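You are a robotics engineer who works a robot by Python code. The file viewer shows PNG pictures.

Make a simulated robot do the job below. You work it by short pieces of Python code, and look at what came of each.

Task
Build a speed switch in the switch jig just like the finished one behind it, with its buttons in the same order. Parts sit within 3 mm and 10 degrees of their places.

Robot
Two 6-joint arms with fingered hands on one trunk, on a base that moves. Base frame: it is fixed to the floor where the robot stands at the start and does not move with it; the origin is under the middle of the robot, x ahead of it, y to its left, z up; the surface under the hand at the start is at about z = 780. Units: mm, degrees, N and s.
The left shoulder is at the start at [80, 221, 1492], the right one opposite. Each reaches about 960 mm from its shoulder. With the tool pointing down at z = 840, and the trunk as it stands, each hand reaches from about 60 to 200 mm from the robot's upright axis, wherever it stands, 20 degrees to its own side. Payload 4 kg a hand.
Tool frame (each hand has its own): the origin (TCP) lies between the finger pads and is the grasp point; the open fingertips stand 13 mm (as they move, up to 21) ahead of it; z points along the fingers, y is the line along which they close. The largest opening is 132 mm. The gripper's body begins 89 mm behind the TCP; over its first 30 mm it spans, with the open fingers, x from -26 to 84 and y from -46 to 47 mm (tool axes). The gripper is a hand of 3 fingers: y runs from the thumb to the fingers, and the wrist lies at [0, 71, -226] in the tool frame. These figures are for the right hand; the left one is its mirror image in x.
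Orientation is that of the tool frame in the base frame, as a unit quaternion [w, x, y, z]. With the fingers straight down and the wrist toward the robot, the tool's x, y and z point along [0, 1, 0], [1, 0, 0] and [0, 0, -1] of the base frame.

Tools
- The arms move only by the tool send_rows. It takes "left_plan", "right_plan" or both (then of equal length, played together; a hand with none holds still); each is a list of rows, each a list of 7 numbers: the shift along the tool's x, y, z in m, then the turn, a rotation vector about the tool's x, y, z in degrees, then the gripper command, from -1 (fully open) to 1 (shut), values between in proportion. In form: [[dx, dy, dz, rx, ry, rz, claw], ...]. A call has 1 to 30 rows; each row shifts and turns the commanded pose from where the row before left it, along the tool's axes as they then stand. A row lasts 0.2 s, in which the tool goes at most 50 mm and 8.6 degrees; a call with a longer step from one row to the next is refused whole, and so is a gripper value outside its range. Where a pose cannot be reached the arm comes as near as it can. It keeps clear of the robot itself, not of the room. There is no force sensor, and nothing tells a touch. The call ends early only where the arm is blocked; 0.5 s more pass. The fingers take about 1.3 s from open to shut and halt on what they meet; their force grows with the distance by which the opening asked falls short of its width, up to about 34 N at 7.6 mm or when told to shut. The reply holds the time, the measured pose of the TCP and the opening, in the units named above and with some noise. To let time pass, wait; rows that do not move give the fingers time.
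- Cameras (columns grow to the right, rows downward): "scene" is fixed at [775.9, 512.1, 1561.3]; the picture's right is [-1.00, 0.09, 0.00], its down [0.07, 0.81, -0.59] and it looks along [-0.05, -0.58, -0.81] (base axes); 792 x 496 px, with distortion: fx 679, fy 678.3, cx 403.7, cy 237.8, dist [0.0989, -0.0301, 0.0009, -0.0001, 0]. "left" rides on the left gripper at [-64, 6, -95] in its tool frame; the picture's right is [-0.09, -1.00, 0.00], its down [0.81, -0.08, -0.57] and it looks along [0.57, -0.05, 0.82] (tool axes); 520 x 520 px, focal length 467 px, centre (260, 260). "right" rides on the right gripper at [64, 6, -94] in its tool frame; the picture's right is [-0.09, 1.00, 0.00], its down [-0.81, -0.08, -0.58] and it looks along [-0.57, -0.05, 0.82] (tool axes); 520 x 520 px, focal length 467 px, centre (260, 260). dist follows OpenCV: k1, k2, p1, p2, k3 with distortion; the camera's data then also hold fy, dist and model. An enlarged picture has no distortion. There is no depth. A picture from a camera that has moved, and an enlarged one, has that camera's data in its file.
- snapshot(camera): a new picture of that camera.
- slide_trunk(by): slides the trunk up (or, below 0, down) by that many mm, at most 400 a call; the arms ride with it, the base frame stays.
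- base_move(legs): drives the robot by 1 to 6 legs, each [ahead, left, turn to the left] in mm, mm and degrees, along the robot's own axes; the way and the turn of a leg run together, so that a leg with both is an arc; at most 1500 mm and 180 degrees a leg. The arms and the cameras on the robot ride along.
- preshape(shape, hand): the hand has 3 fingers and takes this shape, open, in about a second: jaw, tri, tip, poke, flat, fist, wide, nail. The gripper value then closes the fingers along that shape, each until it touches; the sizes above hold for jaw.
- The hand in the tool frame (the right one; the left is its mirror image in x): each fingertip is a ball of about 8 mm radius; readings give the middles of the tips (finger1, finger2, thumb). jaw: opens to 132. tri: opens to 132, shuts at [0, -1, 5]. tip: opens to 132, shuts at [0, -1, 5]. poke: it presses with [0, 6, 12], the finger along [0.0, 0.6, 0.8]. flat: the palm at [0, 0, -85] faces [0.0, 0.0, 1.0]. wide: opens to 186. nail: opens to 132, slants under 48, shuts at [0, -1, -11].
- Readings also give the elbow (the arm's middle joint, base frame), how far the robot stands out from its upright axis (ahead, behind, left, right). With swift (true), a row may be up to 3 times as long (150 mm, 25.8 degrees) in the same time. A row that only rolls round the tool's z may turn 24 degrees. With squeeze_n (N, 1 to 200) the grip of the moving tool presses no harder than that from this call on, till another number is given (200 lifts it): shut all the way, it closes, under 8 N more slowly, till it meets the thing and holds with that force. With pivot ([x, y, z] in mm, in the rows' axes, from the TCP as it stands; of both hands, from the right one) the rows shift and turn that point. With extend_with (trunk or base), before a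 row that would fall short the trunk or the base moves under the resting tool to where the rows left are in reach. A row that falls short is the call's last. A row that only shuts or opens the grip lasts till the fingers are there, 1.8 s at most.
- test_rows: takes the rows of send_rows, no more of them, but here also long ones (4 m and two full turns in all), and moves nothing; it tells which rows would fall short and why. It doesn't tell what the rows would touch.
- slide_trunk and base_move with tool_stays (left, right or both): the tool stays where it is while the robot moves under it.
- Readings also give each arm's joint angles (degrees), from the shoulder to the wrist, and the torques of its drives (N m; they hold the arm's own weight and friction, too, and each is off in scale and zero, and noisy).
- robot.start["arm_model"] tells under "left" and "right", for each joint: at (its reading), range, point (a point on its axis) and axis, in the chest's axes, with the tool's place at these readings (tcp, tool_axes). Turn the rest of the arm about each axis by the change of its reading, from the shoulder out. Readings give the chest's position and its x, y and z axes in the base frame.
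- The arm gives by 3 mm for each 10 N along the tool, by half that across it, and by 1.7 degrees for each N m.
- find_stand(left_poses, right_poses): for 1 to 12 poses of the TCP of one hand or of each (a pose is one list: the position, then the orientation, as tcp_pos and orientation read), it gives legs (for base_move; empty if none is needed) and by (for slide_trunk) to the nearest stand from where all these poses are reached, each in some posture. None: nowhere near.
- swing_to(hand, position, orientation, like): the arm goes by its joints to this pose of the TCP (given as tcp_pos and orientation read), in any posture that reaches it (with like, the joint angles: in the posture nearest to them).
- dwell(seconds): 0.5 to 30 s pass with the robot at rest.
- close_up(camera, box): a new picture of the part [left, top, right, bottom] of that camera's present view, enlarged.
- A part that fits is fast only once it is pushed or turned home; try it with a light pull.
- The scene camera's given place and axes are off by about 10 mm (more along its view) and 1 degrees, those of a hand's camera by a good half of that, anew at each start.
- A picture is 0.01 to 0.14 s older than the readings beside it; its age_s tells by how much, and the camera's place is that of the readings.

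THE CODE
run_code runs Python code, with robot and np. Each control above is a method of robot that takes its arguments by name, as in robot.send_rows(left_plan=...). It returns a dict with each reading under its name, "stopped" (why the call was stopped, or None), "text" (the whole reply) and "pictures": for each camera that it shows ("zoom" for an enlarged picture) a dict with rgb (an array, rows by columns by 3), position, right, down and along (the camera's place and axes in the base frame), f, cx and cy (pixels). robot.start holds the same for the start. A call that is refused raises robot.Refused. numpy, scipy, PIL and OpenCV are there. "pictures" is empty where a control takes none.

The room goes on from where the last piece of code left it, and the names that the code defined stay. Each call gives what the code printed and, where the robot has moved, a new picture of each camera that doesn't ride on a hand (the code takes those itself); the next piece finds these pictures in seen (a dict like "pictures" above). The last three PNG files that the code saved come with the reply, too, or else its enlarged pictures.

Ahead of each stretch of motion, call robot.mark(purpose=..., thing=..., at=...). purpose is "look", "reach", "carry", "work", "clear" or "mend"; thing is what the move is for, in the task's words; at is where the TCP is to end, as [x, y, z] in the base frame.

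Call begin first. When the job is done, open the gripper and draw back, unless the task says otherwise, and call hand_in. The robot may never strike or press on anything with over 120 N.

Request:
begin()

```text
The code runs in /workdir/runs/start0.
time: 0.0
left_tcp_pos: [728.8, 221.9, 997.5]
left_orientation: [0.174, 0.685, 0.686, 0.175]
left_grip_width: 131.7
left_shape: jaw
left_fingertips: [[-11.5, 73.7, 5.1], [11.5, 73.7, 4.9], [0.6, -74.9, 3.8]]
left_joint angles: [0.0, 36.6, 0.0, 62.8, 0.0, -110.5, 0.0]
left_joint torques: [-1.5, 20.72, -1.46, 7.82, 0.19, 0.11, 0.38]
left_elbow: [332.9, 222.5, 1211.2]
right_tcp_pos: [674.0, -111.0, 994.2]
right_orientation: [0.0, 0.707, 0.707, -0.001]
right_grip_width: 131.8
right_shape: jaw
right_fingertips: [[12.7, 73.8, 5.4], [-11.4, 73.7, 5.2], [0.4, -76.1, 3.9]]
right_joint angles: [-9.4, 61.0, 0.0, 15.0, 6.6, -115.3, 10.1]
right_joint torques: [1.23, 24.04, -0.02, 7.51, 0.12, -0.61, -0.05]
right_elbow: [423.8, -161.5, 1342.6]
trunk travel left (down, up): [-744.0, 96.0]
robot x, y, heading: [-1.3, 3.2, -0.3]
stands out: [807.0, 290.0, 293.0, 303.0]
chest position: [6.3, 0.2, 1491.6]
chest axes: [[1.0, 0.0, -0.0039], [0.0, 1.0, -0.0003], [0.0039, 0.0003, 1.0]]
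at 0 s; pictures: scene
```

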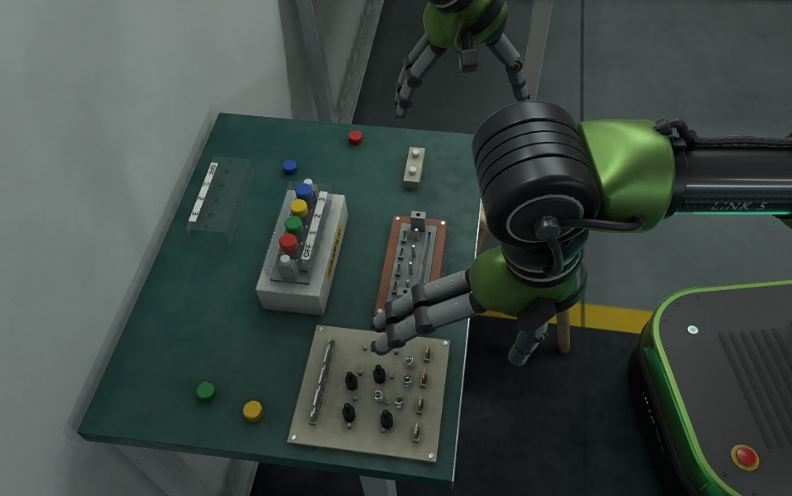

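```python
import numpy as np, cv2
from PIL import Image
print(robot.start.keys())
print(robot.start['text'] if 'text' in robot.start else '')
print(robot.start['arm_model'])
def save(p,name):
    Image.fromarray(p['rgb']).save(name)
r=robot.close_up(camera='scene',box=[240,160,380,320]); p=r['pictures']['zoom']; print({k:v for k,v in p.items() if k!='rgb'},p['rgb'].shape); save(p,'a.png')
r=robot.close_up(camera='scene',box=[280,310,460,470]); p=r['pictures']['zoom']; save(p,'b.png')
r=robot.close_up(camera='scene',box=[350,195,470,325]); p=r['pictures']['zoom']; save(p,'c.png')
```

```text
dict_keys(['stopped', 'text', 'time', 'left_tcp_pos', 'left_orientation', 'left_grip_width', 'left_shape', 'left_fingertips', 'left_joint angles', 'left_joint torques', 'left_elbow', 'right_tcp_pos', 'right_orientation', 'right_grip_width', 'right_shape', 'right_fingertips', 'right_joint angles', 'right_joint torques', 'right_elbow', 'trunk travel left (down, up)', 'robot x, y, heading', 'stands out', 'chest position', 'chest axes', 'pictures', 'arm_model'])
time: 0.0
left_tcp_pos: [728.8, 221.9, 997.5]
left_orientation: [0.174, 0.685, 0.686, 0.175]
left_grip_width: 131.7
left_shape: jaw
left_fingertips: [[-11.5, 73.7, 5.1], [11.5, 73.7, 4.9], [0.6, -74.9, 3.8]]
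left_joint angles: [0.0, 36.6, 0.0, 62.8, 0.0, -110.5, 0.0]
left_joint torques: [-1.5, 20.72, -1.46, 7.82, 0.19, 0.11, 0.38]
left_elbow: [332.9, 222.5, 1211.2]
right_tcp_pos: [674.0, -111.0, 994.2]
right_orientation: [0.0, 0.707, 0.707, -0.001]
right_grip_width: 131.8
right_shape: jaw
right_fingertips: [[12.7, 73.8, 5.4], [-11.4, 73.7, 5.2], [0.4, -76.1, 3.9]]
right_joint angles: [-9.4, 61.0, 0.0, 15.0, 6.6, -115.3, 10.1]
right_joint torques: [1.23, 24.04, -0.02, 7.51, 0.12, -0.61, -0.05]
right_elbow: [423.8, -161.5, 1342.6]
trunk travel left (down, up): [-744.0, 96.0]
robot x, y, heading: [-1.3, 3.2, -0.3]
stands out: [807.0, 290.0, 293.0, 303.0]
chest position: [6.3, 0.2, 1491.6]
chest axes: [[1.0, 0.0, -0.0039], [0.0, 1.0, -0.0003], [0.0039, 0.0003, 1.0]]
{'left': {'at': [0.0, 36.57, 0.0, 62.78, -0.01, -110.53, -0.02], 'range': [[-107.0, 107.0], [-66.0, 124.0], [0.0, 0.0], [2.0, 147.0], [-164.0, 164.0], [-115.0, 115.0], [-172.0, 172.0]], 'point': [[73.7, 220.3, 104.1], [74.1, 220.3, 0.5], [141.5, 220.4, -89.6], [329.1, 220.4, -277.0], [443.3, 220.4, -296.3], [672.7, 220.4, -257.6], [659.4, 220.5, -326.3]], 'axis': [[-0.0039, -0.0003, 1.0], [0.0, -1.0, -0.0003], [0.0, 0.0, 0.0], [0.0, -1.0, -0.0003], [-0.9861, 0.0001, -0.1664], [0.0, -1.0, -0.0005], [0.19, -0.0005, 0.9818]], 'slides': [False, False, False, False, False, False, False], 'tcp': [720.4, 220.5, -489.1], 'tool_axes': [[0.0004, 1.0, 0.0004], [0.8742, -0.0005, 0.4855], [0.4855, 0.0002, -0.8742]]}, 'right': {'at': [-9.38, 60.99, 0.0, 14.99, 6.63, -115.33, 10.07], 'range': [[-107.0, 107.0], [-66.0, 124.0], [0.0, 0.0], [2.0, 147.0], [-164.0, 164.0], [-115.0, 115.0], [-172.0, 172.0]], 'point': [[73.7, -221.3, 104.0], [74.1, -221.3, 0.4], [171.4, -205.3, -53.8], [416.4, -164.8, -146.9], [512.3, -149.0, -209.9], [735.2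, -112.2, -265.4], [690.5, -112.2, -319.3]], 'axis': [[0.0039, 0.0003, -1.0], [0.1629, -0.9866, 0.0003], [0.0, 0.0, 0.0], [0.1629, -0.9866, 0.0003], [0.9582, 0.1581, -0.2385], [0.1347, -0.9846, -0.1118], [-0.6381, 0.0001, -0.7699]], 'slides': [False, False, False, False, False, False, False], 'tcp': [665.8, -112.2, -491.4], 'tool_axes': [[-0.0001, 1.0, 0.0003], [1.0, 0.0001, 0.006], [0.006, 0.0003, -1.0]]}}
{'position': array([ 775.9,  512.1, 1561.3]), 'right': array([-0.9959,  0.0907,  0.    ]), 'down': array([ 0.0735,  0.807 , -0.5859]), 'along': array([-0.0531, -0.5835, -0.8104]), 'f': 2115.6, 'cx': 686.4, 'cy': 242.2, 'age_s': 0.082} (498, 792, 3)
at 0 s; pictures: a.png, b.png, c.png
```

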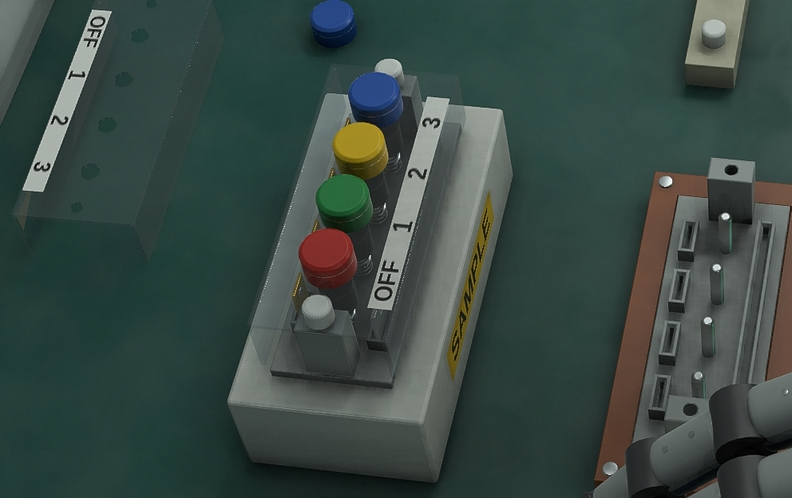

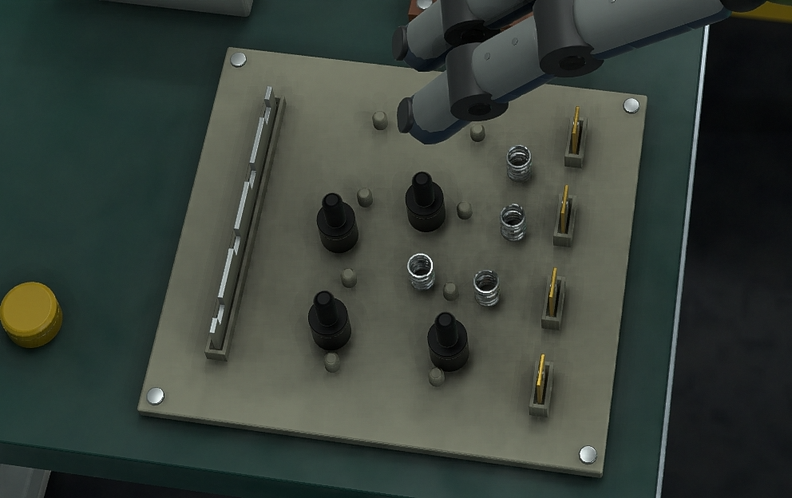

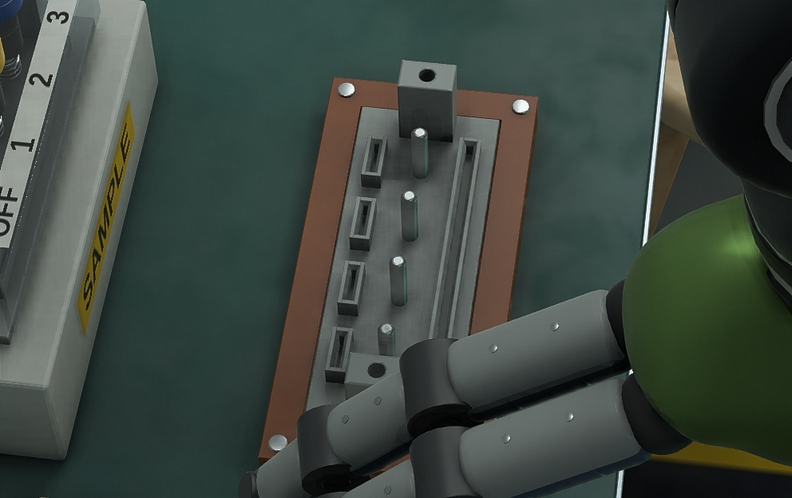

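```python
r=robot.close_up(camera='scene',box=[255,220,335,300]); p=r['pictures']['zoom']; save(p,'a.png')
r=robot.snapshot(camera='left'); pl=r['pictures']['left']; save(pl,'b.png'); print({k:v for k,v in pl.items() if k!='rgb'})
r=robot.snapshot(camera='right'); pr=r['pictures']['right']; save(pr,'c.png'); print({k:v for k,v in pr.items() if k!='rgb'})
```

```text
{'position': array([ 686.9,  157.6, 1082.4]), 'right': array([-0.8747, -0.091 , -0.476 ]), 'down': array([-0.3407,  0.8139,  0.4706]), 'along': array([ 0.3446,  0.5738, -0.7429]), 'f': 466.7, 'cx': 260.0, 'cy': 260.0, 'age_s': 0.049}
{'position': array([ 680.2,  -46.6, 1087.9]), 'right': array([ 0.9957, -0.0929, -0.0028]), 'down': array([-0.0744, -0.8141,  0.5759]), 'along': array([-0.0558, -0.5732, -0.8176]), 'f': 466.7, 'cx': 260.0, 'cy': 260.0, 'age_s': 0.049}
at 0 s; pictures: a.png, b.png, c.png
```

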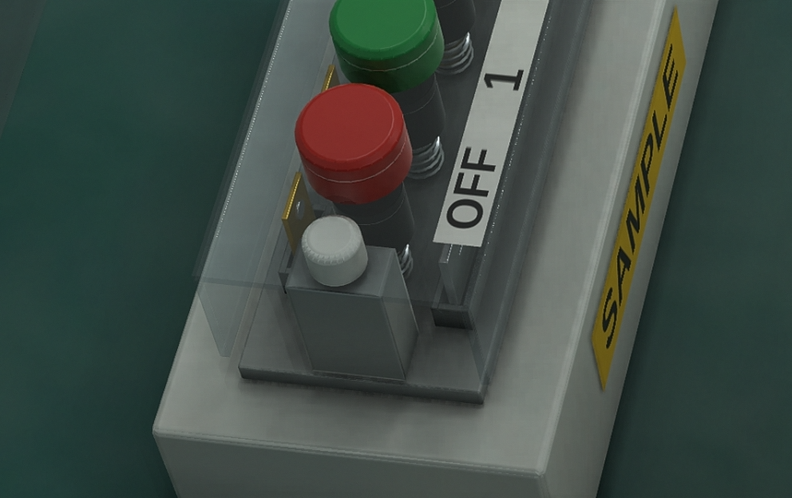

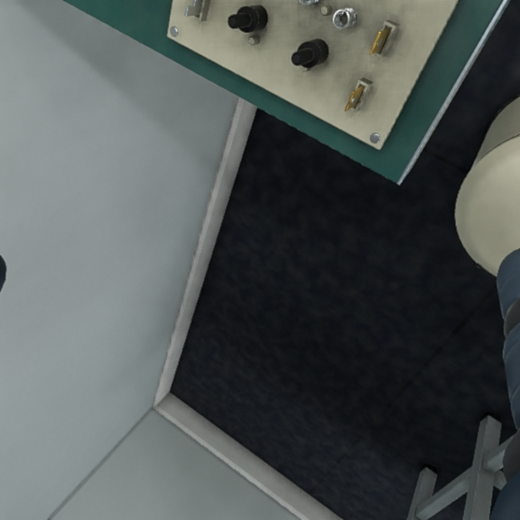

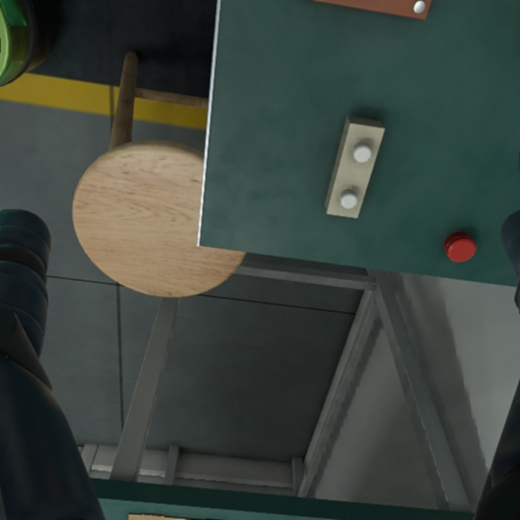

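```python
def zoom(cam,box,name=None):
    p=robot.close_up(camera=cam,box=list(box))['pictures']['zoom']
    if name: save(p,name)
    return p
Z={}
Z['s1']=zoom('scene',[255,170,355,250],'a.png')
Z['cov']=zoom('scene',[160,150,290,240],'b.png')
Z['pins']=zoom('scene',[370,135,470,200],'c.png')
```

```text
at 0 s; pictures: a.png, b.png, c.png
```

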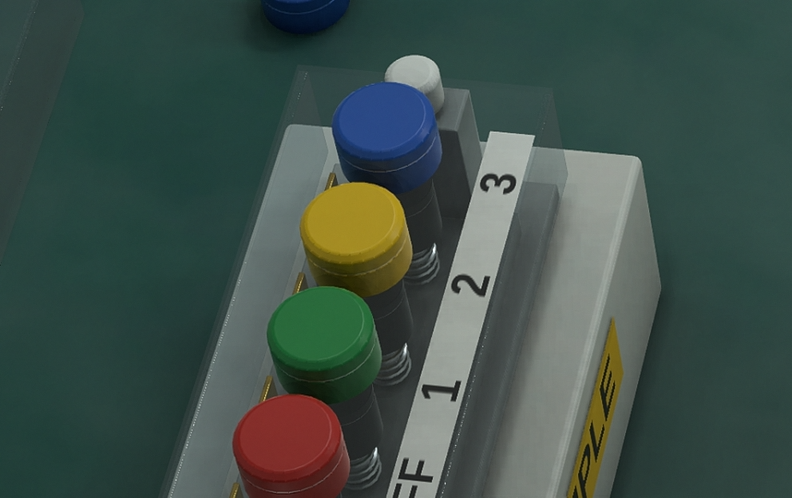

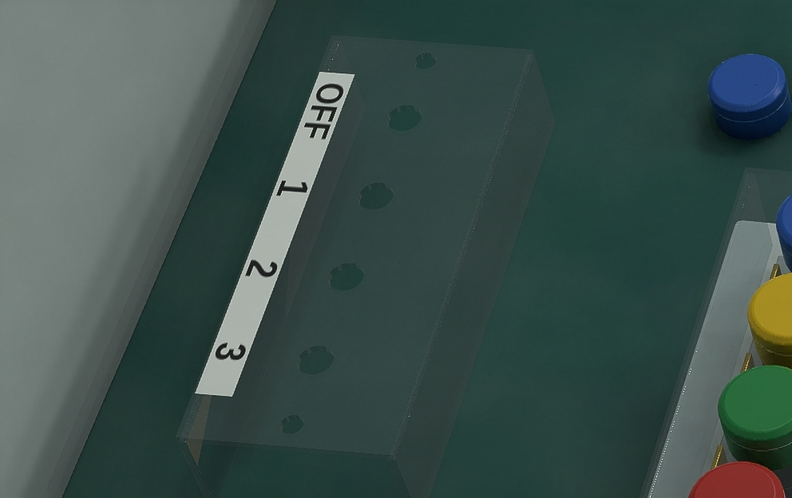

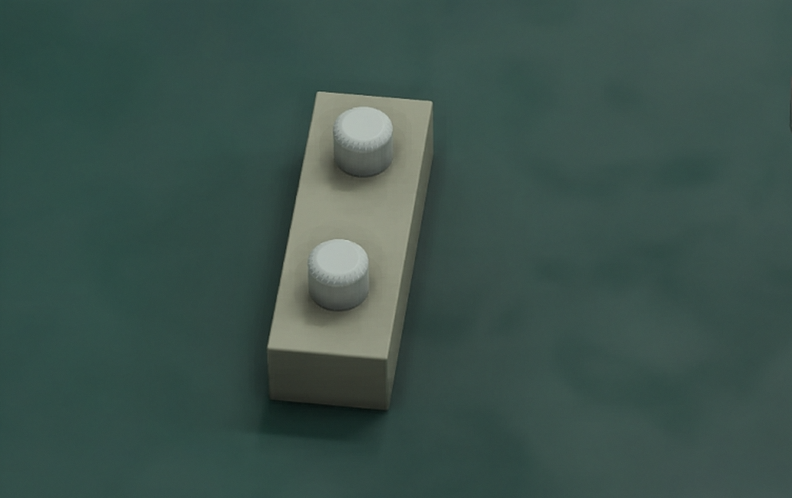

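```python
Z['t1']=zoom('scene',[290,330,390,435],'a.png')
Z['t2']=zoom('scene',[360,340,460,450],'b.png')
Z['j']=zoom('scene',[370,205,460,305],'c.png')
```

```text
at 0 s; pictures: a.png, b.png, c.png
```

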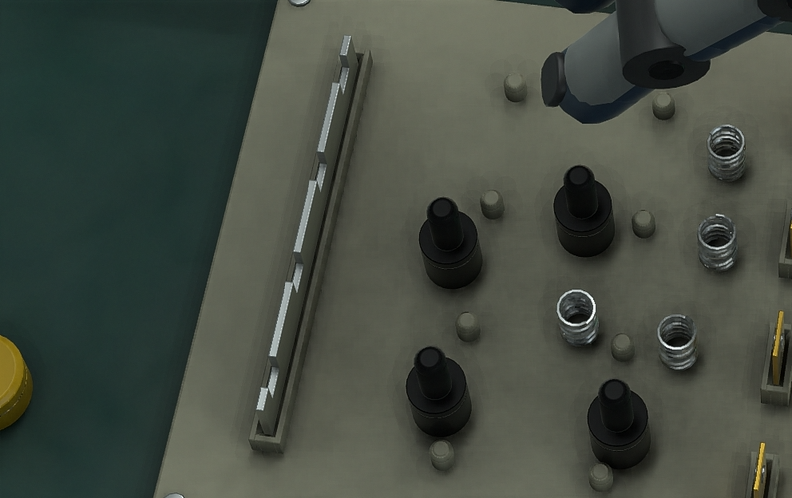

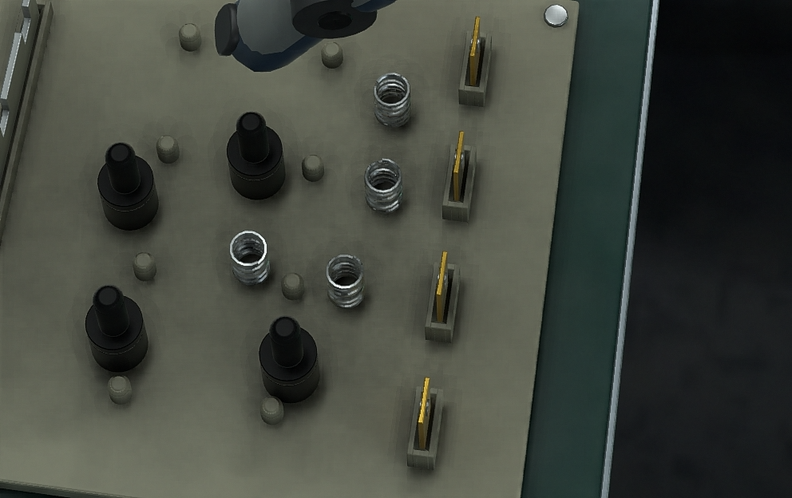

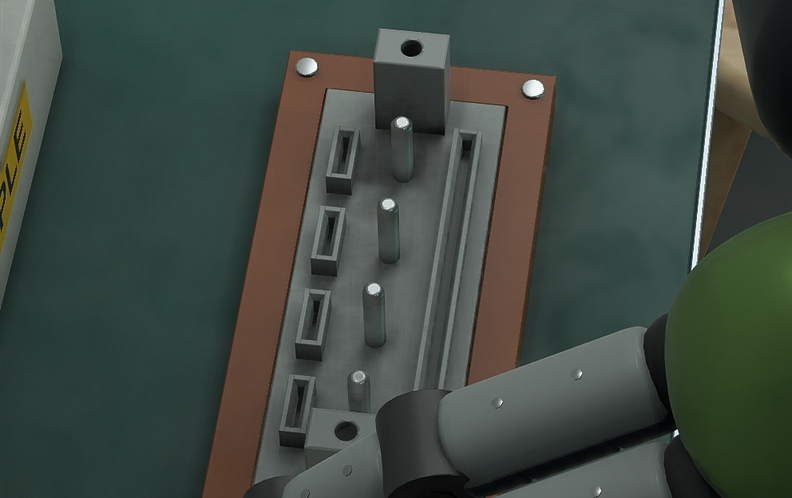

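```python
from scipy.spatial.transform import Rotation as Rot
np.set_printoptions(precision=1,suppress=True,linewidth=160)
def ray(p,u,v):
    if 'dist' in p and p.get('dist') is not None:
        K=np.array([[p['f'],0,p['cx']],[0,p.get('fy',p['f']),p['cy']],[0,0,1.]])
        xy=cv2.undistortPoints(np.array([[[u,v]]],float),K,np.array(p['dist'],float))[0,0]
    else:
        xy=((u-p['cx'])/p['f'],(v-p['cy'])/p['f'])
    d=np.array(p['right'])*xy[0]+np.array(p['down'])*xy[1]+np.array(p['along'])
    return np.array(p['position'],float),d/np.linalg.norm(d)
def atz(p,u,v,z):
    o,d=ray(p,u,v); return o+d*(z-o[2])/d[2]
def proj(p,X):
    X=np.atleast_2d(X)-np.array(p['position'])
    c=np.stack([X@p['right'],X@p['down'],X@p['along']],1)
    x=c[:,0]/c[:,2]; y=c[:,1]/c[:,2]
    if p.get('dist') is not None:
        k1,k2,p1,p2,k3=p['dist']; r2=x*x+y*y; s=1+k1*r2+k2*r2**2+k3*r2**3
        x,y=x*s+2*p1*x*y+p2*(r2+2*x*x), y*s+p1*(r2+2*y*y)+2*p2*x*y
    return np.stack([p['f']*x+p['cx'],p.get('fy',p['f'])*y+p['cy']],1)
def tri(obs):
    A=np.zeros((3,3));b=np.zeros(3);rs=[]
    for p,u,v in obs:
        o,d=ray(p,u,v); M=np.eye(3)-np.outer(d,d); A+=M;b+=M@o; rs.append((o,M))
    X=np.linalg.solve(A,b)
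    return X,[round(float(np.linalg.norm(M@(X-o))),2) for o,M in rs]
S0=robot.start['pictures']['scene']
print({k:v for k,v in S0.items() if k!='rgb'})
for n,(u,v) in dict(tc1=(219,113),tc2=(78,433),tc3=(453,481),red=(355,138),blue=(290,167),green=(205,392),yellow=(252,411)).items():
    print(n,atz(S0,u,v,780 if n[0]=='t' else 788))
for n,(u,v) in dict(a=(306,67),b=(533,89)).items(): print('jigscrew',n,atz(Z['j'],u,v,790))
for n,(u,v) in dict(a=(403,175),b=(390,257),c=(376,341)).items(): print('post base',n,atz(Z['j'],u,v,790))
for n,(u,v) in dict(a=(402,122),b=(388,204),c=(374,289),d=(359,377)).items(): print('post top',n,atz(Z['j'],u,v,815))
for n,(u,v) in dict(a=(412,48),b=(346,431)).items(): print('hole',n,atz(Z['j'],u,v,825))
print('pins tri', tri([(Z['pins'],363,126),(pr,349,200)]), tri([(Z['pins'],338,258),(pr,362,153)]))
print('jigscrew tri', tri([(Z['j'],306,67),(pr,419,6)]))
print('red', tri([(S0,355,135),(pr,461,250)]))
print('tray screw', tri([(S0,434,455),(pl,375,138)]), tri([(S0,294,437),(pl,175,31)]))
```

```text
{'position': array([ 775.9,  512.1, 1561.3]), 'right': array([-1. ,  0.1,  0. ]), 'down': array([ 0.1,  0.8, -0.6]), 'along': array([-0.1, -0.6, -0.8]), 'f': 679.0, 'cx': 403.7, 'cy': 237.8, 'fy': 678.3, 'dist': array([ 0.1, -0. ,  0. , -0. ,  0. ]), 'model': 'radial', 'age_s': 0.082}
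tc1 [ 999.9 -326.3  780. ]
tc2 [1122.7  191.4  780. ]
tc3 [700.3 288.3 780. ]
red [ 783.8 -244.2  788. ]
blue [ 884.7 -192.2  788. ]
green [982.  160.1 788. ]
yellow [925.6 189.4 788. ]
jigscrew a [731.9 -78.2 790. ]
jigscrew b [667.9 -64.4 790. ]
post base a [708.  -37.7 790. ]
post base b [714.4 -10.3 790. ]
post base c [720.9  16.8 790. ]
post top a [708.7 -37.7 815. ]
post top b [715.2 -10.6 815. ]
post top c [721.7  16.5 815. ]
post top d [728.2  43.6 815. ]
hole a [704.2 -55.4 825. ]
hole b [733.7  65.7 825. ]
pins tri (array([ 707.9, -169.6,  842.4]), [14.49, 14.49]) (array([ 715.8, -147.2,  830.2]), [15.04, 15.04])
jigscrew tri (array([746.2, -78.8, 804.1]), [16.51, 16.51])
red (array([ 787. , -216.2,  835.9]), [9.89, 9.89])
tray screw (array([734.1, 259.4, 804.3]), [15.69, 15.69]) (array([881.8, 223.7, 810.3]), [12.17, 12.17])
at 0 s; pictures: none, as the robot has not moved
```

```python
from scipy.optimize import least_squares
AM=robot.start['arm_model']
def fk(h,q):
    m=AM[h]; R=np.eye(3); t=np.zeros(3); pts=[]
    for i in range(7):
        a=np.array(m['axis'][i]); p=np.array(m['point'][i])
        pts.append(R@p+t)
        if np.linalg.norm(a)<0.5: continue
        Ri=Rot.from_rotvec(a/np.linalg.norm(a)*np.radians(q[i]-m['at'][i])).as_matrix()
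        t=R@(p-Ri@p)+t; R=R@Ri
    return R@np.array(m['tcp'])+t, R@np.array(m['tool_axes']).T, pts
def Rq(q): return Rot.from_quat([q[1],q[2],q[3],q[0]]).as_matrix()
def qR(R):
    q=Rot.from_matrix(R).as_quat(); return [float(q[3]),float(q[0]),float(q[1]),float(q[2])]
R0=np.array([[0,1,0],[1,0,0],[0,0,-1.]]).T
def Rz(a): return Rot.from_euler('z',a,degrees=True).as_matrix()
def Rdown(yaw,tx=0,ty=0): return Rz(yaw)@R0@Rot.from_euler('x',tx,degrees=True).as_matrix()@Rot.from_euler('y',ty,degrees=True).as_matrix()
idx=[0,1,3,4,5,6]
def ik(h,P,R,chest,q0,head=0):
    m=AM[h]; lo=np.array(m['range'])[idx,0]; hi=np.array(m['range'])[idx,1]
    Pc=Rz(-head)@(np.array(P)-chest); Rc=Rz(-head)@R
    def f(x):
        q=np.zeros(7); q[idx]=x; p,r,_=fk(h,q)
        return np.r_[p-Pc,Rot.from_matrix(r@Rc.T).as_rotvec()*300]
    s=least_squares(f,np.clip(np.array(q0,float)[idx],lo+.01,hi-.01),bounds=(lo,hi),max_nfev=40)
    q=np.zeros(7); q[idx]=s.x
    return q,np.linalg.norm(s.fun)
for h in ['left','right']:
    p,r,pts=fk(h,AM[h]['at']); print(p,r)
    p,r,pts=fk(h,[0,90,0,0,0,0,0]); print(p,r,np.array(pts))
print('stool',atz(pr,165,218,450),atz(pr,73,210,450),atz(pr,131,55,0),atz(S0,565,350,0))
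print('base',atz(S0,655,320,300),atz(S0,650,400,300))
print('table near edge',atz(pr,199,246,780),atz(pr,218,0,780),atz(pl,401,183,780),atz(pl,505,5,780))
print('left thing',atz(pl,457,210,450), atz(pl,490,425,50), atz(pl,430,470,50))
for n,(u,v) in dict(h1=(426,61),h6=(292,424),c1=(331,35),c2=(532,50),c3=(178,437),c4=(396,454)).items(): print('cover',n,atz(Z['cov'],u,v,815))
```

```text
[ 720.4  220.5 -489.1] [[ 0.   0.9  0.5]
 [ 1.  -0.   0. ]
 [ 0.   0.5 -0.9]]
[1008.9  220.3   95. ] [[ 0.  -0.6  0.8]
 [ 1.  -0.  -0. ]
 [ 0.   0.8  0.6]] [[ 73.7 220.3 104.1]
 [ 74.1 220.3   0.5]
 [186.6 220.4   0.9]
 [448.9 220.3  40. ]
 [558.4 220.3   2.4]
 [791.1 220.3   3.3]
 [861.1 220.4   3.6]]
[ 665.8 -112.2 -491.4] [[-0.  1.  0.]
 [ 1.  0.  0.]
 [ 0.  0. -1.]]
[1009.1 -221.4   94.8] [[ 0.  -0.6  0.8]
 [ 1.  -0.  -0. ]
 [ 0.   0.8  0.6]] [[  73.7 -221.3  104. ]
 [  74.1 -221.3    0.4]
 [ 186.6 -221.4    0.8]
 [ 448.9 -221.3   39.8]
 [ 558.5 -221.3    2.3]
 [ 791.1 -221.3    3.1]
 [ 861.1 -221.3    3.4]]
stool [ 495.3 -399.8  450. ] [ 355.7 -372.6  450. ] [ 376.8 -239.7    0. ] [ 301.  -228.1   -0. ]
base [ 191.6 -138.5  300. ] [255.8  31.  300. ]
table near edge [ 612.4 -244.6  780. ] [652.1 -76.7 780. ] [729.7 286.8 780. ] [704.2 177.3 780. ]
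left thing [694.5 442.7 450. ] [ 423.5 1197.1   50. ] [ 500.3 1486.5   50. ]
cover h1 [ 966.7 -187.2  815. ]
cover h6 [992.8 -68.5 815. ]
cover c1 [ 992.5 -198.9  815. ]
cover c2 [ 938.8 -188.6  815. ]
cover c3 [1020.5  -67.   815. ]
cover c4 [966.6 -56.9 815. ]
at 0 s; pictures: none, as the robot has not moved
```

```python
def gam(p,g=0.55): return (255*(p['rgb']/255.)**g).astype(np.uint8)
Z['floor']=zoom('scene',[440,230,792,496]); Image.fromarray(gam(Z['floor'])).save('a.png')
Image.fromarray(cv2.resize(gam(pl),None,fx=1.6,fy=1.6,interpolation=cv2.INTER_CUBIC)).save('b.png')
Image.fromarray(cv2.resize(gam(pr),None,fx=1.6,fy=1.6,interpolation=cv2.INTER_CUBIC)).save('c.png')
```

```text
at 0 s; pictures: a.png, b.png, c.png
```

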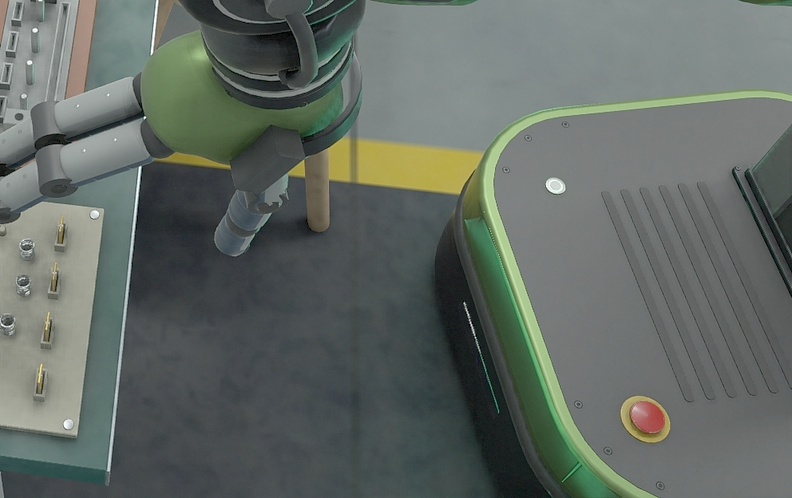

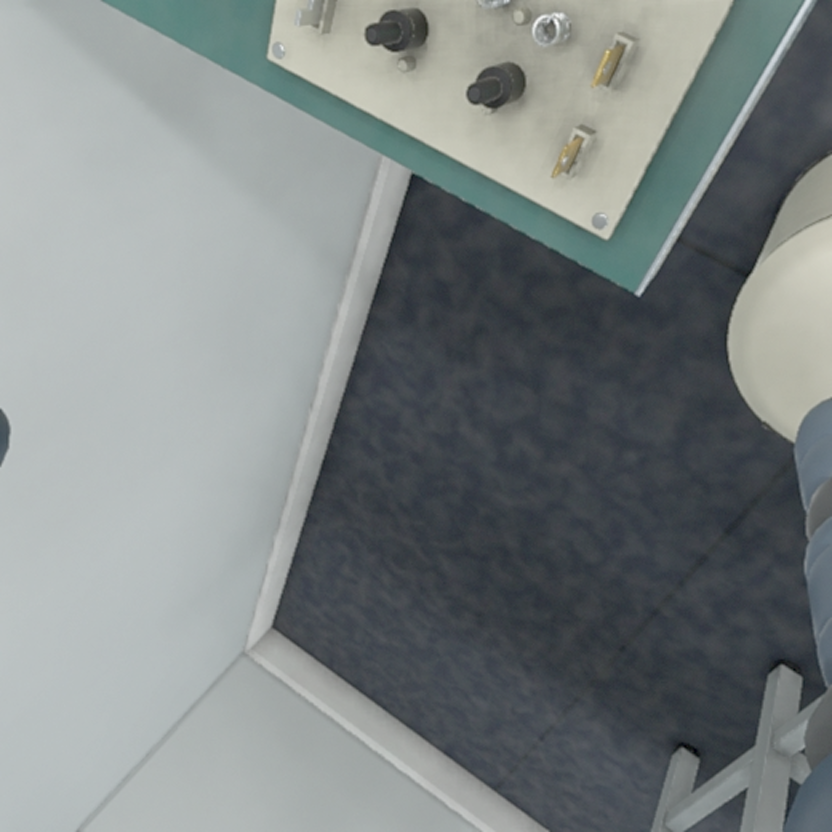

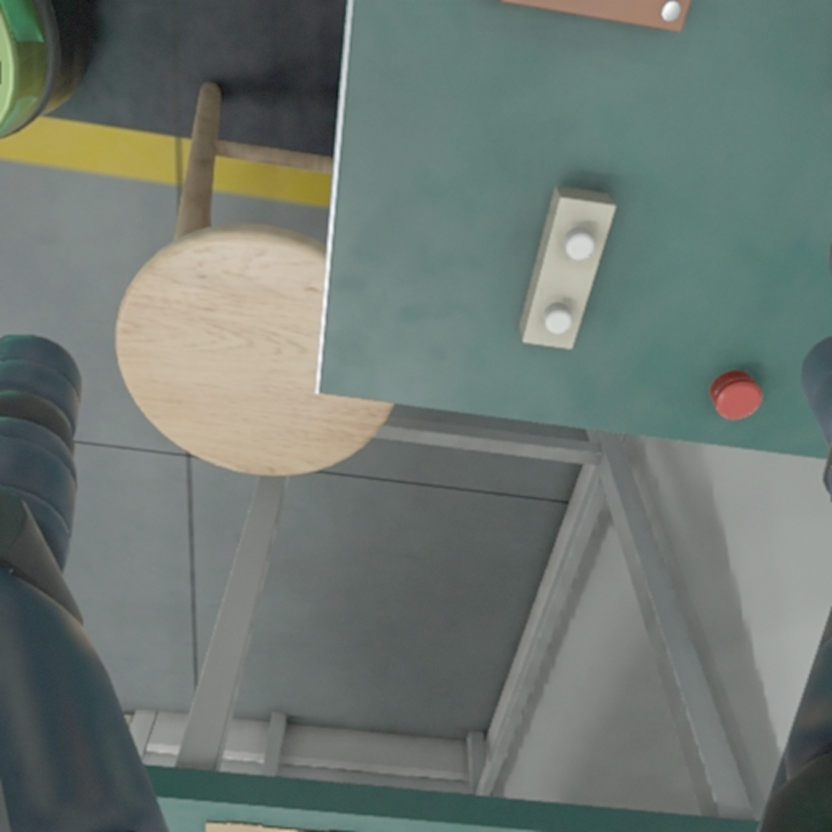

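```python
import time
F=Z['floor']
for z in (200,250,300,350):
    print(z,[atz(F,u,v,z)[:2] for u,v in [(520,113),(760,92),(478,215),(570,470)]], atz(pr,25,40,z)[:2])
print('foot',atz(F,319,226,0),'bottom edge',atz(F,436,262,30),atz(F,500,470,30),atz(pr,58,15,30))
for z in (300,450,600,700):
    pts=np.array([atz(pl,u/1.6,v/1.6,z)[:2] for u,v in [(830,212),(775,248),(740,295),(728,345),(740,395),(790,440)]])
    A=np.c_[2*pts,np.ones(len(pts))]; s=np.linalg.lstsq(A,(pts**2).sum(1),rcond=None)[0]
    print('bin',z,s[:2],np.sqrt(s[2]+s[0]**2+s[1]**2))
# closed-form-ish IK
def ik_all(h,P,R,base):
    # base = (x,y,heading,chest z)
    sg=1 if h=='left' else -1
    Pc=Rz(-base[2])@(np.array(P,float)-np.array([base[0]+6.3,base[1],base[3]])); Rc=Rz(-base[2])@R
    p0,r0,pts=fk(h,[0,90,0,0,0,0,0])
    W=Pc+Rc@(r0.T@(pts[5]-p0))
    d=W-pts[1]; az=np.arctan2(d[1],d[0]); rr=np.hypot(d[0],d[1]); L=np.hypot(rr,d[2])
    e=pts[3]-pts[1]; w=pts[5]-pts[3]; l1=np.hypot(e[0],e[2]); l2=np.hypot(w[0],w[2]); a1=np.arctan2(e[2],e[0]); a2=np.arctan2(w[2],w[0])
    c=(L*L-l1*l1-l2*l2)/(2*l1*l2)
    if abs(c)>1: return []
    out=[]
    for s in (1,-1):
        b=s*np.arccos(c); q4=np.degrees(b-(a2-a1))
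        th=np.arctan2(d[2],rr)-np.arctan2(l2*np.sin(b),l1+l2*np.cos(b)); q2=90+np.degrees(th-a1)
        q1=np.degrees(az)*sg
        if not(2<=q4<=147 and -66<=q2<=124 and abs(q1)<107): continue
        q=[q1,q2,0,q4,0,0,0]; p1,r1,pp=fk(h,q)
        Fm=r1@r0.T   # forearm frame
        M=Fm.T@Rc@r0.T
        a,bb,cc=Rot.from_matrix(M).as_euler('XYX',degrees=True)
        for (A_,B_,C_) in ((a,bb,cc),(a+180,-bb,cc+180)):
            wrap=lambda x:(x+180)%360-180
            q5=wrap(A_*(-sg)); q6=-B_; q7=wrap(C_*(-sg))
            if abs(q5)<=164 and abs(q6)<=115 and abs(q7)<=172: out.append(np.array([q1,q2,0,q4,q5,q6,q7]))
    return out
for h in ('left','right'):
    for q in ([10,50,0,40,30,-70,60],[-20,30,0,80,-100,60,-120]):
        p,r,_=fk(h,q); print(h,q,ik_all(h,p+[6.3,0,1491.6],r,(0,0,0,1491.6)))
```

```text
200 [array([  80.8, -262.4]), array([-227.6, -265.1]), array([ 174.4, -130.5]), array([167.3, 165.1])] [ 254.  -163.1]
250 [array([ 106.4, -233.9]), array([-190.8, -236.6]), array([ 196.5, -106.9]), array([189.6, 177.8])] [ 278.  -156.5]
300 [array([ 131.9, -205.5]), array([-153.9, -208. ]), array([218.6, -83.3]), array([212. , 190.6])] [ 302.  -149.9]
350 [array([ 157.4, -177. ]), array([-117. , -179.5]), array([240.7, -59.7]), array([234.3, 203.3])] [ 326.  -143.4]
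foot [ 302.6 -228.3    0. ] bottom edge [ 173.3 -150.1   30. ] [172.7 114.3  30. ] [ 256.8 -146.5   30. ]
bin 300 [564.8 473.8] 139.43716947144662
bin 450 [588.2 413.2] 112.70458329977123
bin 600 [611.6 352.5] 85.97199712809817
bin 700 [627.2 312.1] 68.15027301365366
left [10, 50, 0, 40, 30, -70, 60] [array([ 10. ,  50. ,   0. ,  40. ,  30.2, -69.9,  59.8]), array([  10. ,   50. ,    0. ,   40. , -149.8,   69.9, -120.2])]
left [-20, 30, 0, 80, -100, 60, -120] [array([-20. ,  30. ,   0. ,  80. ,  80.4, -60.1,  59.6]), array([ -20. ,   30. ,    0. ,   80. ,  -99.6,   60.1, -120.4])]
right [10, 50, 0, 40, 30, -70, 60] [array([ 10. ,  50. ,   0. ,  40. ,  30.3, -69.9,  59.8]), array([  10. ,   50. ,    0. ,   40. , -149.7,   69.9, -120.2])]
right [-20, 30, 0, 80, -100, 60, -120] [array([-20. ,  30. ,   0. ,  80. ,  80.4, -60.1,  59.6]), array([ -20. ,   30. ,    0. ,   80. ,  -99.6,   60.1, -120.4])]
at 0 s; pictures: none, as the robot has not moved
```

```python
pts_all=dict(jigL=(745,70),jigR=(715,-55),c0=(722,150),c3=(745,250),bar=(865,180),pl=(830,215),spr=(760,170),green=(1000,160),yellow=(945,189),blue=(900,-185),red=(800,-235),pin=(705,-190),cover=(995,-125))
def yaws(h,P,base,zs=(805,900)):
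    s=''
    for yaw in range(-180,180,15):
        ok=all(len(ik_all(h,[P[0],P[1],z],Rdown(yaw-13.4),base))>0 for z in zs)
        s+=('#' if ok else '.') if yaw%90 else ('O' if ok else '|')
    return s
for base in [(230,70,-13.4,1490),(230,70,-13.4,1350),(260,70,-13.4,1250),(260,40,0,1350),(300,70,-13.4,1590)]:
    print(base)
    for n,P in pts_all.items():
        print('  %-7s'%n,yaws('left',P,base),' ',yaws('right',P,base))
```

```text
(230, 70, -13.4, 1490)
  jigL    O#####O.....|...##O####.   O#####O###..|.....|..###
  jigR    O#####O.....|.####O###.#   O#.###O###..|.....O#####
  c0      |#####O#....|....#O#####   O##.##O##...|.....|...##
  c3      O.####O##...|.....O#####   |.....|.....|.....|.....
  bar     |#####O##...|....#O#####   |.....|.....|.....|.....
  pl      O#####O##...|....#O#####   |.....|.....|.....|.....
  spr     |#####O#....|....#O#####   |##.##O.....|.....|.....
  green   |.....|.....|.....|.....   |.....|.....|.....|.....
  yellow  O####.|.....|.....|..###   |.....|.....|.....|.....
  blue    |.....|.....|.....|.....   |.....|.....|.....|.....
  red     |.....|.....|.....|.....   O#####O.....|.....|#####
  pin     O##...|.....|....#O##.##   O.####O##...|....#O#####
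  cover   |.....|.....|.....|.....   |.....|.....|.....|.....
(230, 70, -13.4, 1350)
  jigL    O####.|.....|.....O####.   O##.##O###..|.....|..###
  jigR    O####.|.....|....#O###.#   O#.###O#....|.....|.####
  c0      |#####|.....|.....|#####   O##.##O###..|.....|..###
  c3      O.####O.....|.....|.####   O###.#O###..|.....|...##
  bar     |#####O.....|.....O#####   |##.##|.....|.....|.....
  pl      |#####O.....|.....|#####   O##.##O.....|.....|.....
  spr     |#####|.....|.....|#####   O##.##O####.|.....|.####
  green   |#####|.....|.....|#####   |.....|.....|.....|.....
  yellow  |#####O#....|.....O#####   |.....|.....|.....|.....
  blue    O.....|.....|.....|..#.#   O.####O.....|.....|#####
  red     O##...|.....|.....O###.#   |#####O#....|.....O#####
  pin     O####.|.....|..###O##.##   O.####O.....|.....|#####
  cover   |.....|.....|.....|.....   |.....|.....|.....|.....
(260, 70, -13.4, 1250)
  jigL    O##...|.....|.....|####.   O##.##O#....|.....|...##
  jigR    O##...|.....|.....O###.#   O#.###O.....|.....|...##
  c0      |###..|.....|.....|..##.   O##.##O##...|.....|....#
  c3      O.###.|.....|.....|...##   O###.#O####.|.....|...##
  bar     |####.|.....|.....|.####   O##.##O###..|.....|..###
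  pl      |.###.|.....|.....|..###   O##.##O####.|.....|.####
  spr     |###..|.....|.....|..###   O##.##O###..|.....|...##
  green   |#####O.....|.....O#####   |.....|.....|.....|.....
  yellow  |#####|.....|.....|#####   |##.#.|.....|.....|.....
  blue    O####.|.....|....#O###.#   O.####O#....|.....|#####
  red     O####.|.....|..###O##..#   |#####|.....|.....|.####
  pin     O##...|.....|...##O##.##   |.###.|.....|.....|..###
  cover   O##...|.....|.....|####.   O.####|.....|.....|..###
(260, 40, 0, 1350)
  jigL    O#####|.....|.....O####.   O##.##O###..|.....|...##
  jigR    O####.|.....|....#O###.#   O#.###O#....|.....|..###
  c0      |#####|.....|.....|#####   O###.#O###..|.....|...##
  c3      O.####O.....|.....|.####   O###.#O#####|.....|..###
  bar     |#####O.....|.....O#####   O##.##O###..|.....|..###
  pl      O.####O.....|.....|#####   O#####O####.|.....|..###
  spr     |#####|.....|.....|#####   O###.#O####.|.....|..###
  green   |####.|.....|.....|.####   |.....|.....|.....|.....
  yellow  |#####O##...|....#O#####   |.#.#.|.....|.....|.....
  blue    |.....|.....|.....|....#   O.####O#....|.....|#####
  red     O#....|.....|.....O###.#   |#####O.....|.....|#####
  pin     O####.|.....|..###O##.##   O.####O.....|.....|.####
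  cover   |.....|.....|.....|.....   O.####O.....|.....|..###
(300, 70, -13.4, 1590)
  jigL    O#####O##...|#####O####.   O##.##O#....|.....|....#
  jigR    O####.|.....|..###O#####   O#.###O####.|....#O#####
  c0      O#####O##...|.####O#####   |#####O.....|.....|.....
  c3      O#####O####.|...##O#####   |.....|.....|.....|.....
  bar     |#####O.....|.....O#####   |.....|.....|.....|.....
  pl      O#####O###..|...##O#####   |.....|.....|.....|.....
  spr     |#####O###..|..###O#####   |.....|.....|.....|.....
  green   |.....|.....|.....|.....   |.....|.....|.....|.....
  yellow  O#....|.....|.....|.....   |.....|.....|.....|.....
  blue    |.....|.....|.....|.....   |.....|.....|.....|.....
  red     |.....|.....|.....|.....   O####.|.....|.....|.####
  pin     |.....|.....|.....|.....   O#####O####.|..###O#####
  cover   |.....|.....|.....|.....   |.....|.....|.....|.....
at 0 s; pictures: none, as the robot has not moved
```

```python
np.set_printoptions(precision=2,suppress=True,linewidth=160)
for i in range(5):
    r=robot.snapshot(camera='right'); p=r['pictures']['right']
    print(r.get('time'),r.get('right_tcp_pos'),r.get('right_orientation'),p['position'],np.round(p['right'],4).tolist(),np.round(p['along'],4).tolist())
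print(r.keys()); print(r['text'])
Z['fing']=zoom('scene',[360,270,480,365]); Image.fromarray(gam(Z['fing'],.7)).save('a.png')
Z['fing2']=zoom('scene',[380,10,545,125]); Image.fromarray(gam(Z['fing2'],.7)).save('b.png')
p=zoom('left',[290,0,410,120]); Image.fromarray(gam(p,.8)).save('c.png')
```

```text
None None None [ 680.2  -46.6 1087.9] [0.9957, -0.0929, -0.0028] [-0.0558, -0.5732, -0.8176]
None None None [ 680.2  -46.6 1087.9] [0.9957, -0.0929, -0.0028] [-0.0558, -0.5732, -0.8176]
None None None [ 680.2  -46.6 1087.9] [0.9957, -0.0929, -0.0028] [-0.0558, -0.5732, -0.8176]
None None None [ 680.2  -46.6 1087.9] [0.9957, -0.0929, -0.0028] [-0.0558, -0.5732, -0.8176]
None None None [ 680.2  -46.6 1087.9] [0.9957, -0.0929, -0.0028] [-0.0558, -0.5732, -0.8176]
dict_keys(['stopped', 'text', 'taken', 'pictures'])
taken
at 0 s; pictures: a.png, b.png, c.png
```

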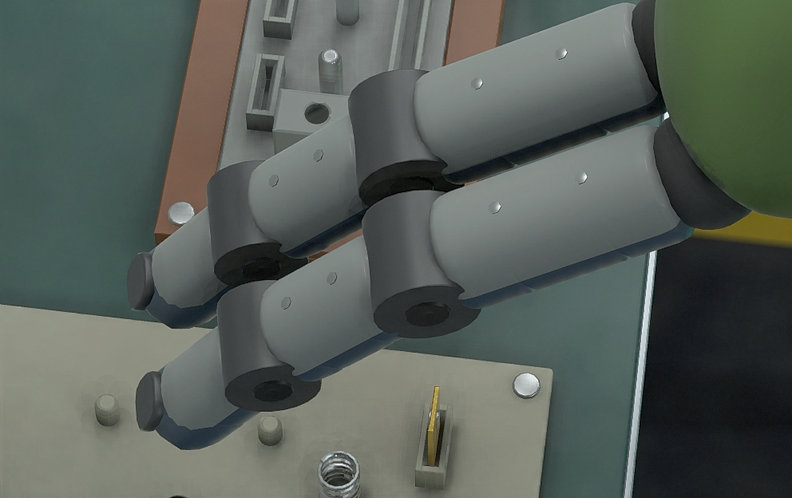

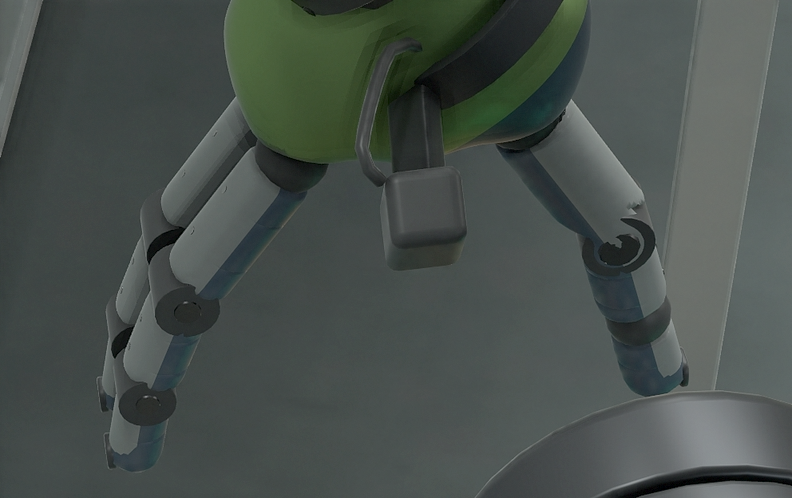

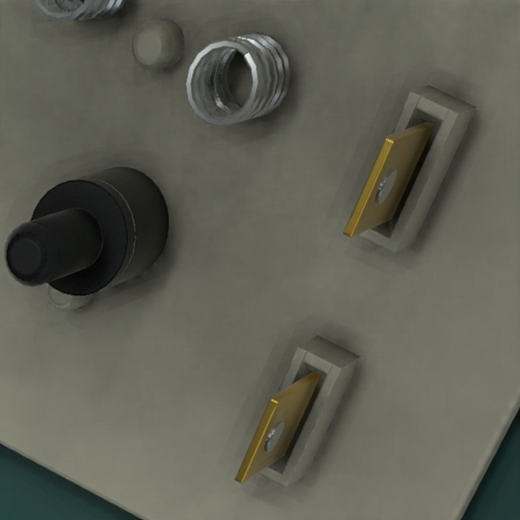

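```python
st=dict(robot.start)
def pose(h='right'): return np.array(st[h+'_tcp_pos'],float),Rq(st[h+'_orientation'])
def G(w): return float(np.clip(1-2*w/132.,-1,1))
def mkrows(P0,R0_,poses,grips):
    rows=[];P,R=P0,R0_
    for (Pn,Rn),g in zip(poses,grips):
        d=R.T@(Pn-P)/1000; rv=np.degrees(Rot.from_matrix(R.T@Rn).as_rotvec())
        rows.append([float(x) for x in d]+[float(x) for x in rv]+[float(g)]); P,R=Pn,Rn
    return rows
def chest(): return np.array(st['chest position'],float),np.array(st['chest axes'],float).T
def fkw(h,q):
    c,A=chest(); p,r,pts=fk(h,q); return c+A@p,A@r,[c+A@x for x in pts]
qr0=np.array(st['right_joint angles']); ql0=np.array(st['left_joint angles'])
sol=ik_all('right',[690,-100,975],Rdown(155),(0,0,0,1491.6)); print(sol)
qr1=[s for s in sol if s[5]<0][0]
ql1=np.array([50,5,0,112,0,-100,0.])
def ease(n,a=3):
    v=np.array([min(1,(i+1)/(a+.5),(n-i)/(a+.5)) for i in range(n)]); return np.cumsum(v)/v.sum()
N=26
PR=[fkw('right',qr0+(qr1-qr0)*s) for s in ease(N,2)]; PL=[fkw('left',ql0+(ql1-ql0)*s) for s in ease(N,2)]
for a,b in zip(PR,PL): print(a[0],a[1][:,2],round(np.degrees(np.arctan2(a[1][1,1],a[1][0,1]))),b[0],b[2][5])
rr=mkrows(*fkw('right',qr0)[:2],[x[:2] for x in PR],[-1]*N); rl=mkrows(*fkw('left',ql0)[:2],[x[:2] for x in PL],[-1]*N)
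for x in (rr,rl): x=np.array(x); print(np.linalg.norm(x[:,:3],axis=1).max(),np.linalg.norm(x[:,3:6],axis=1).max())
print(robot.test_rows(right_plan=rr,left_plan=rl)['text'])
```

```text
[array([ -15.49,   30.1 ,    0.  ,   68.2 ,  -26.84,  -67.93, -136.12]), array([-15.49,  30.1 ,   0.  ,  68.2 , 153.16,  67.93,  43.88])]
[ 674.4  -108.81  995.34] [ 0.02  0.02 -1.  ] 2 [724.42 229.76 999.95] [ 675.44  229.04 1231.19]
[ 681.89 -102.29  991.06] [ 0.06  0.06 -1.  ] 6 [722.27 248.11 999.73] [ 669.62  245.83 1230.14]
[690.32 -94.22 986.59] [ 0.1   0.11 -0.99] 11 [718.67 270.87 999.66] [ 661.53  266.34 1228.97]
[697.65 -86.32 982.98] [ 0.14  0.16 -0.98] 16 [714.06 293.38 999.82] [ 652.56  286.29 1227.94]
[703.83 -78.68 980.12] [ 0.16  0.21 -0.96] 22 [ 708.47  315.6  1000.23] [ 642.74  305.63 1227.05]
[708.82 -71.41 977.87] [ 0.18  0.26 -0.95] 28 [ 701.91  337.48 1000.87] [ 632.11  324.33 1226.31]
[712.62 -64.62 976.1 ] [ 0.19  0.31 -0.93] 34 [ 694.41  358.97 1001.76] [ 620.72  342.33 1225.72]
[715.25 -58.4  974.69] [ 0.2   0.35 -0.92] 40 [ 685.97  380.02 1002.88] [ 608.59  359.62 1225.29]
[716.78 -52.86 973.53] [ 0.2   0.38 -0.9 ] 47 [ 676.64  400.59 1004.26] [ 595.77  376.15 1225.01]
[717.28 -48.09 972.52] [ 0.19  0.41 -0.89] 54 [ 666.44  420.64 1005.87] [ 582.31  391.9  1224.88]
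[716.85 -44.19 971.57] [ 0.17  0.44 -0.88] 61 [ 655.39  440.13 1007.73] [ 568.25  406.83 1224.91]
[715.61 -41.24 970.64] [ 0.15  0.46 -0.88] 68 [ 643.54  459.01 1009.84] [ 553.64  420.92 1225.1 ]
[713.69 -39.3  969.67] [ 0.13  0.47 -0.87] 76 [ 630.91  477.24 1012.19] [ 538.52  434.14 1225.44]
[711.24 -38.43 968.65] [ 0.1   0.47 -0.88] 84 [ 617.53  494.8  1014.79] [ 522.95  446.49 1225.95]
[708.42 -38.67 967.58] [ 0.08  0.47 -0.88] 91 [ 603.46  511.65 1017.64] [ 506.98  457.93 1226.62]
[705.37 -40.05 966.51] [ 0.05  0.45 -0.89] 98 [ 588.72  527.75 1020.73] [ 490.65  468.46 1227.46]
[702.26 -42.58 965.49] [ 0.03  0.43 -0.9 ] 106 [ 573.36  543.08 1024.08] [ 474.01  478.06 1228.45]
[699.24 -46.23 964.6 ] [ 0.01  0.4  -0.91] 112 [ 557.42  557.61 1027.67] [ 457.13  486.72 1229.62]
[696.43 -50.98 963.92] [-0.01  0.37 -0.93] 119 [ 540.94  571.32 1031.51] [ 440.04  494.44 1230.95]
[693.96 -56.78 963.6 ] [-0.02  0.32 -0.95] 125 [ 523.97  584.17 1035.6 ] [ 422.8   501.21 1232.44]
[691.93 -63.55 963.74] [-0.03  0.27 -0.96] 131 [ 506.55  596.16 1039.93] [ 405.46  507.03 1234.11]
[690.43 -71.21 964.5 ] [-0.04  0.22 -0.98] 137 [ 488.73  607.26 1044.51] [ 388.08  511.91 1235.94]
[689.5  -79.64 966.02] [-0.03  0.15 -0.99] 143 [ 470.56  617.45 1049.34] [ 370.71  515.84 1237.94]
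[689.19 -88.74 968.45] [-0.02  0.09 -1.  ] 148 [ 452.08  626.74 1054.41] [ 353.38  518.85 1240.11]
[689.38 -96.39 971.15] [-0.01  0.03 -1.  ] 153 [ 437.11  633.5  1058.64] [ 339.6   520.59 1241.97]
[ 689.62 -100.32  972.78] [ 0. -0. -1.] 155 [ 429.57  636.66 1060.82] [ 332.74  521.24 1242.94]
0.012501913187936368 7.029846563496241
0.02304257403012035 2.350579005297637
every row is in reach
left fingertips at the last pose, as now bent (base frame): [[470.0, 663.0, 1119.0], [451.0, 679.0, 1119.0], [407.0, 608.0, 995.0]]
right fingertips at the last pose, as now bent (base frame): [[616.0, -80.0, 967.0], [626.0, -59.0, 967.0], [756.0, -132.0, 968.0]]
at 0 s; pictures: scene
```

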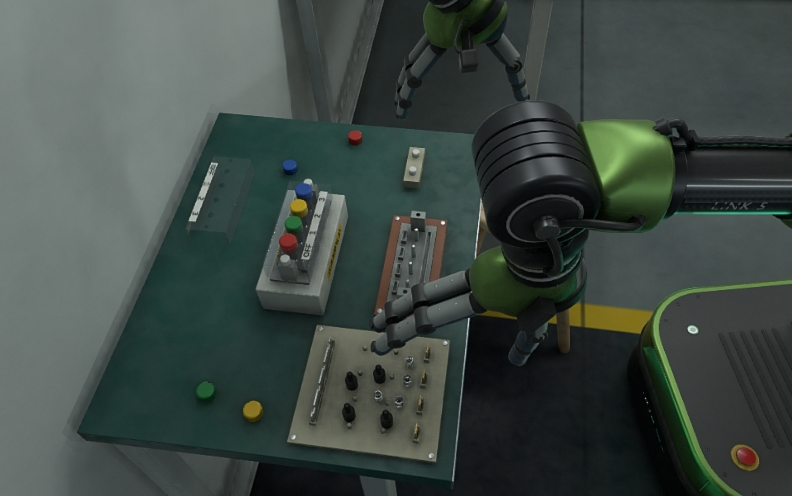

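```python
PICS=[]
def upd(r):
    global st
    for k,v in r.items():
        if k not in('pictures','text'): st[k]=v
    if r.get('stopped'): print('STOPPED',r['stopped'])
    return r
def snap(cam='right',name=None,g=None,scale=1.5):
    p=robot.snapshot(camera=cam)['pictures'][cam]; p=dict(p); p['cam']=cam
    if cam!='scene': p['tcp'],p['R']=pose(cam)
    PICS.append(p); p['id']=len(PICS)-1
    if name:
        im=gam(p,g) if g else p['rgb']
        Image.fromarray(cv2.resize(im,None,fx=scale,fy=scale,interpolation=cv2.INTER_CUBIC)).save(name)
    return p
def zm(cam,box,name=None,g=None):
    p=dict(robot.close_up(camera=cam,box=[float(b) for b in box])['pictures']['zoom']); p['cam']=cam
    if cam!='scene': p['tcp'],p['R']=pose(cam)
    PICS.append(p); p['id']=len(PICS)-1
    if name: Image.fromarray(gam(p,g) if g else p['rgb']).save(name)
    return p
def quads(cam='right',n=3):
    s=520/n
    return [zm(cam,[i*s,j*s,(i+1)*s,(j+1)*s]) for j in range(n) for i in range(n)]
A0=snap('right'); A0q=quads('right'); L0=snap('left'); L0q=quads('left')
robot.mark(purpose='reach',thing='contacts in the tray (turn the right hand to its working posture, left arm aside)',at=[690,-100,975])
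r=upd(robot.send_rows(right_plan=rr[:13],left_plan=rl[:13])); print(r['text'])
A1=snap('right','a.png',.8); A1q=quads('right'); L1=snap('left','b.png',.6)
```

```text
time: 4.3
left_tcp_pos: [633.4, 480.0, 1011.5]
left_orientation: [0.194, 0.5, 0.787, 0.306]
left_grip_width: 131.7
left_shape: jaw
left_fingertips: [[-11.5, 73.7, 5.1], [11.5, 73.7, 4.9], [0.6, -74.9, 3.8]]
left_joint angles: [25.1, 20.9, 0.0, 87.6, 0.0, -105.9, -0.1]
left_joint torques: [-0.89, 16.23, -1.73, 8.46, 0.06, 0.47, 0.39]
left_elbow: [231.7, 293.4, 1155.2]
right_tcp_pos: [712.1, -38.5, 968.1]
right_orientation: [0.034, 0.12, 0.962, 0.245]
right_grip_width: 131.8
right_shape: jaw
right_fingertips: [[12.7, 73.8, 5.4], [-11.4, 73.7, 5.2], [0.4, -76.1, 3.9]]
right_joint angles: [-12.5, 44.4, 0.0, 43.7, -10.2, -92.7, -63.3]
right_joint torques: [1.53, 21.67, 0.0, 8.91, 0.01, -0.13, -0.09]
right_elbow: [361.8, -159.4, 1250.1]
left joints allow a turn about the tool's z of: [160.0, -160.0]
right joints allow a turn about the tool's z of: [20.0, -100.0]
trunk travel left (down, up): [-744.0, 96.0]
robot x, y, heading: [-1.3, 3.2, -0.3]
stands out: [750.0, 290.0, 526.0, 305.0]
chest position: [4.1, 1.2, 1492.5]
chest axes: [[1.0, 0.0, -0.0032], [0.0, 1.0, -0.0009], [0.0032, 0.0009, 1.0]]
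at 4 s; pictures: scene, a.png, b.png
```

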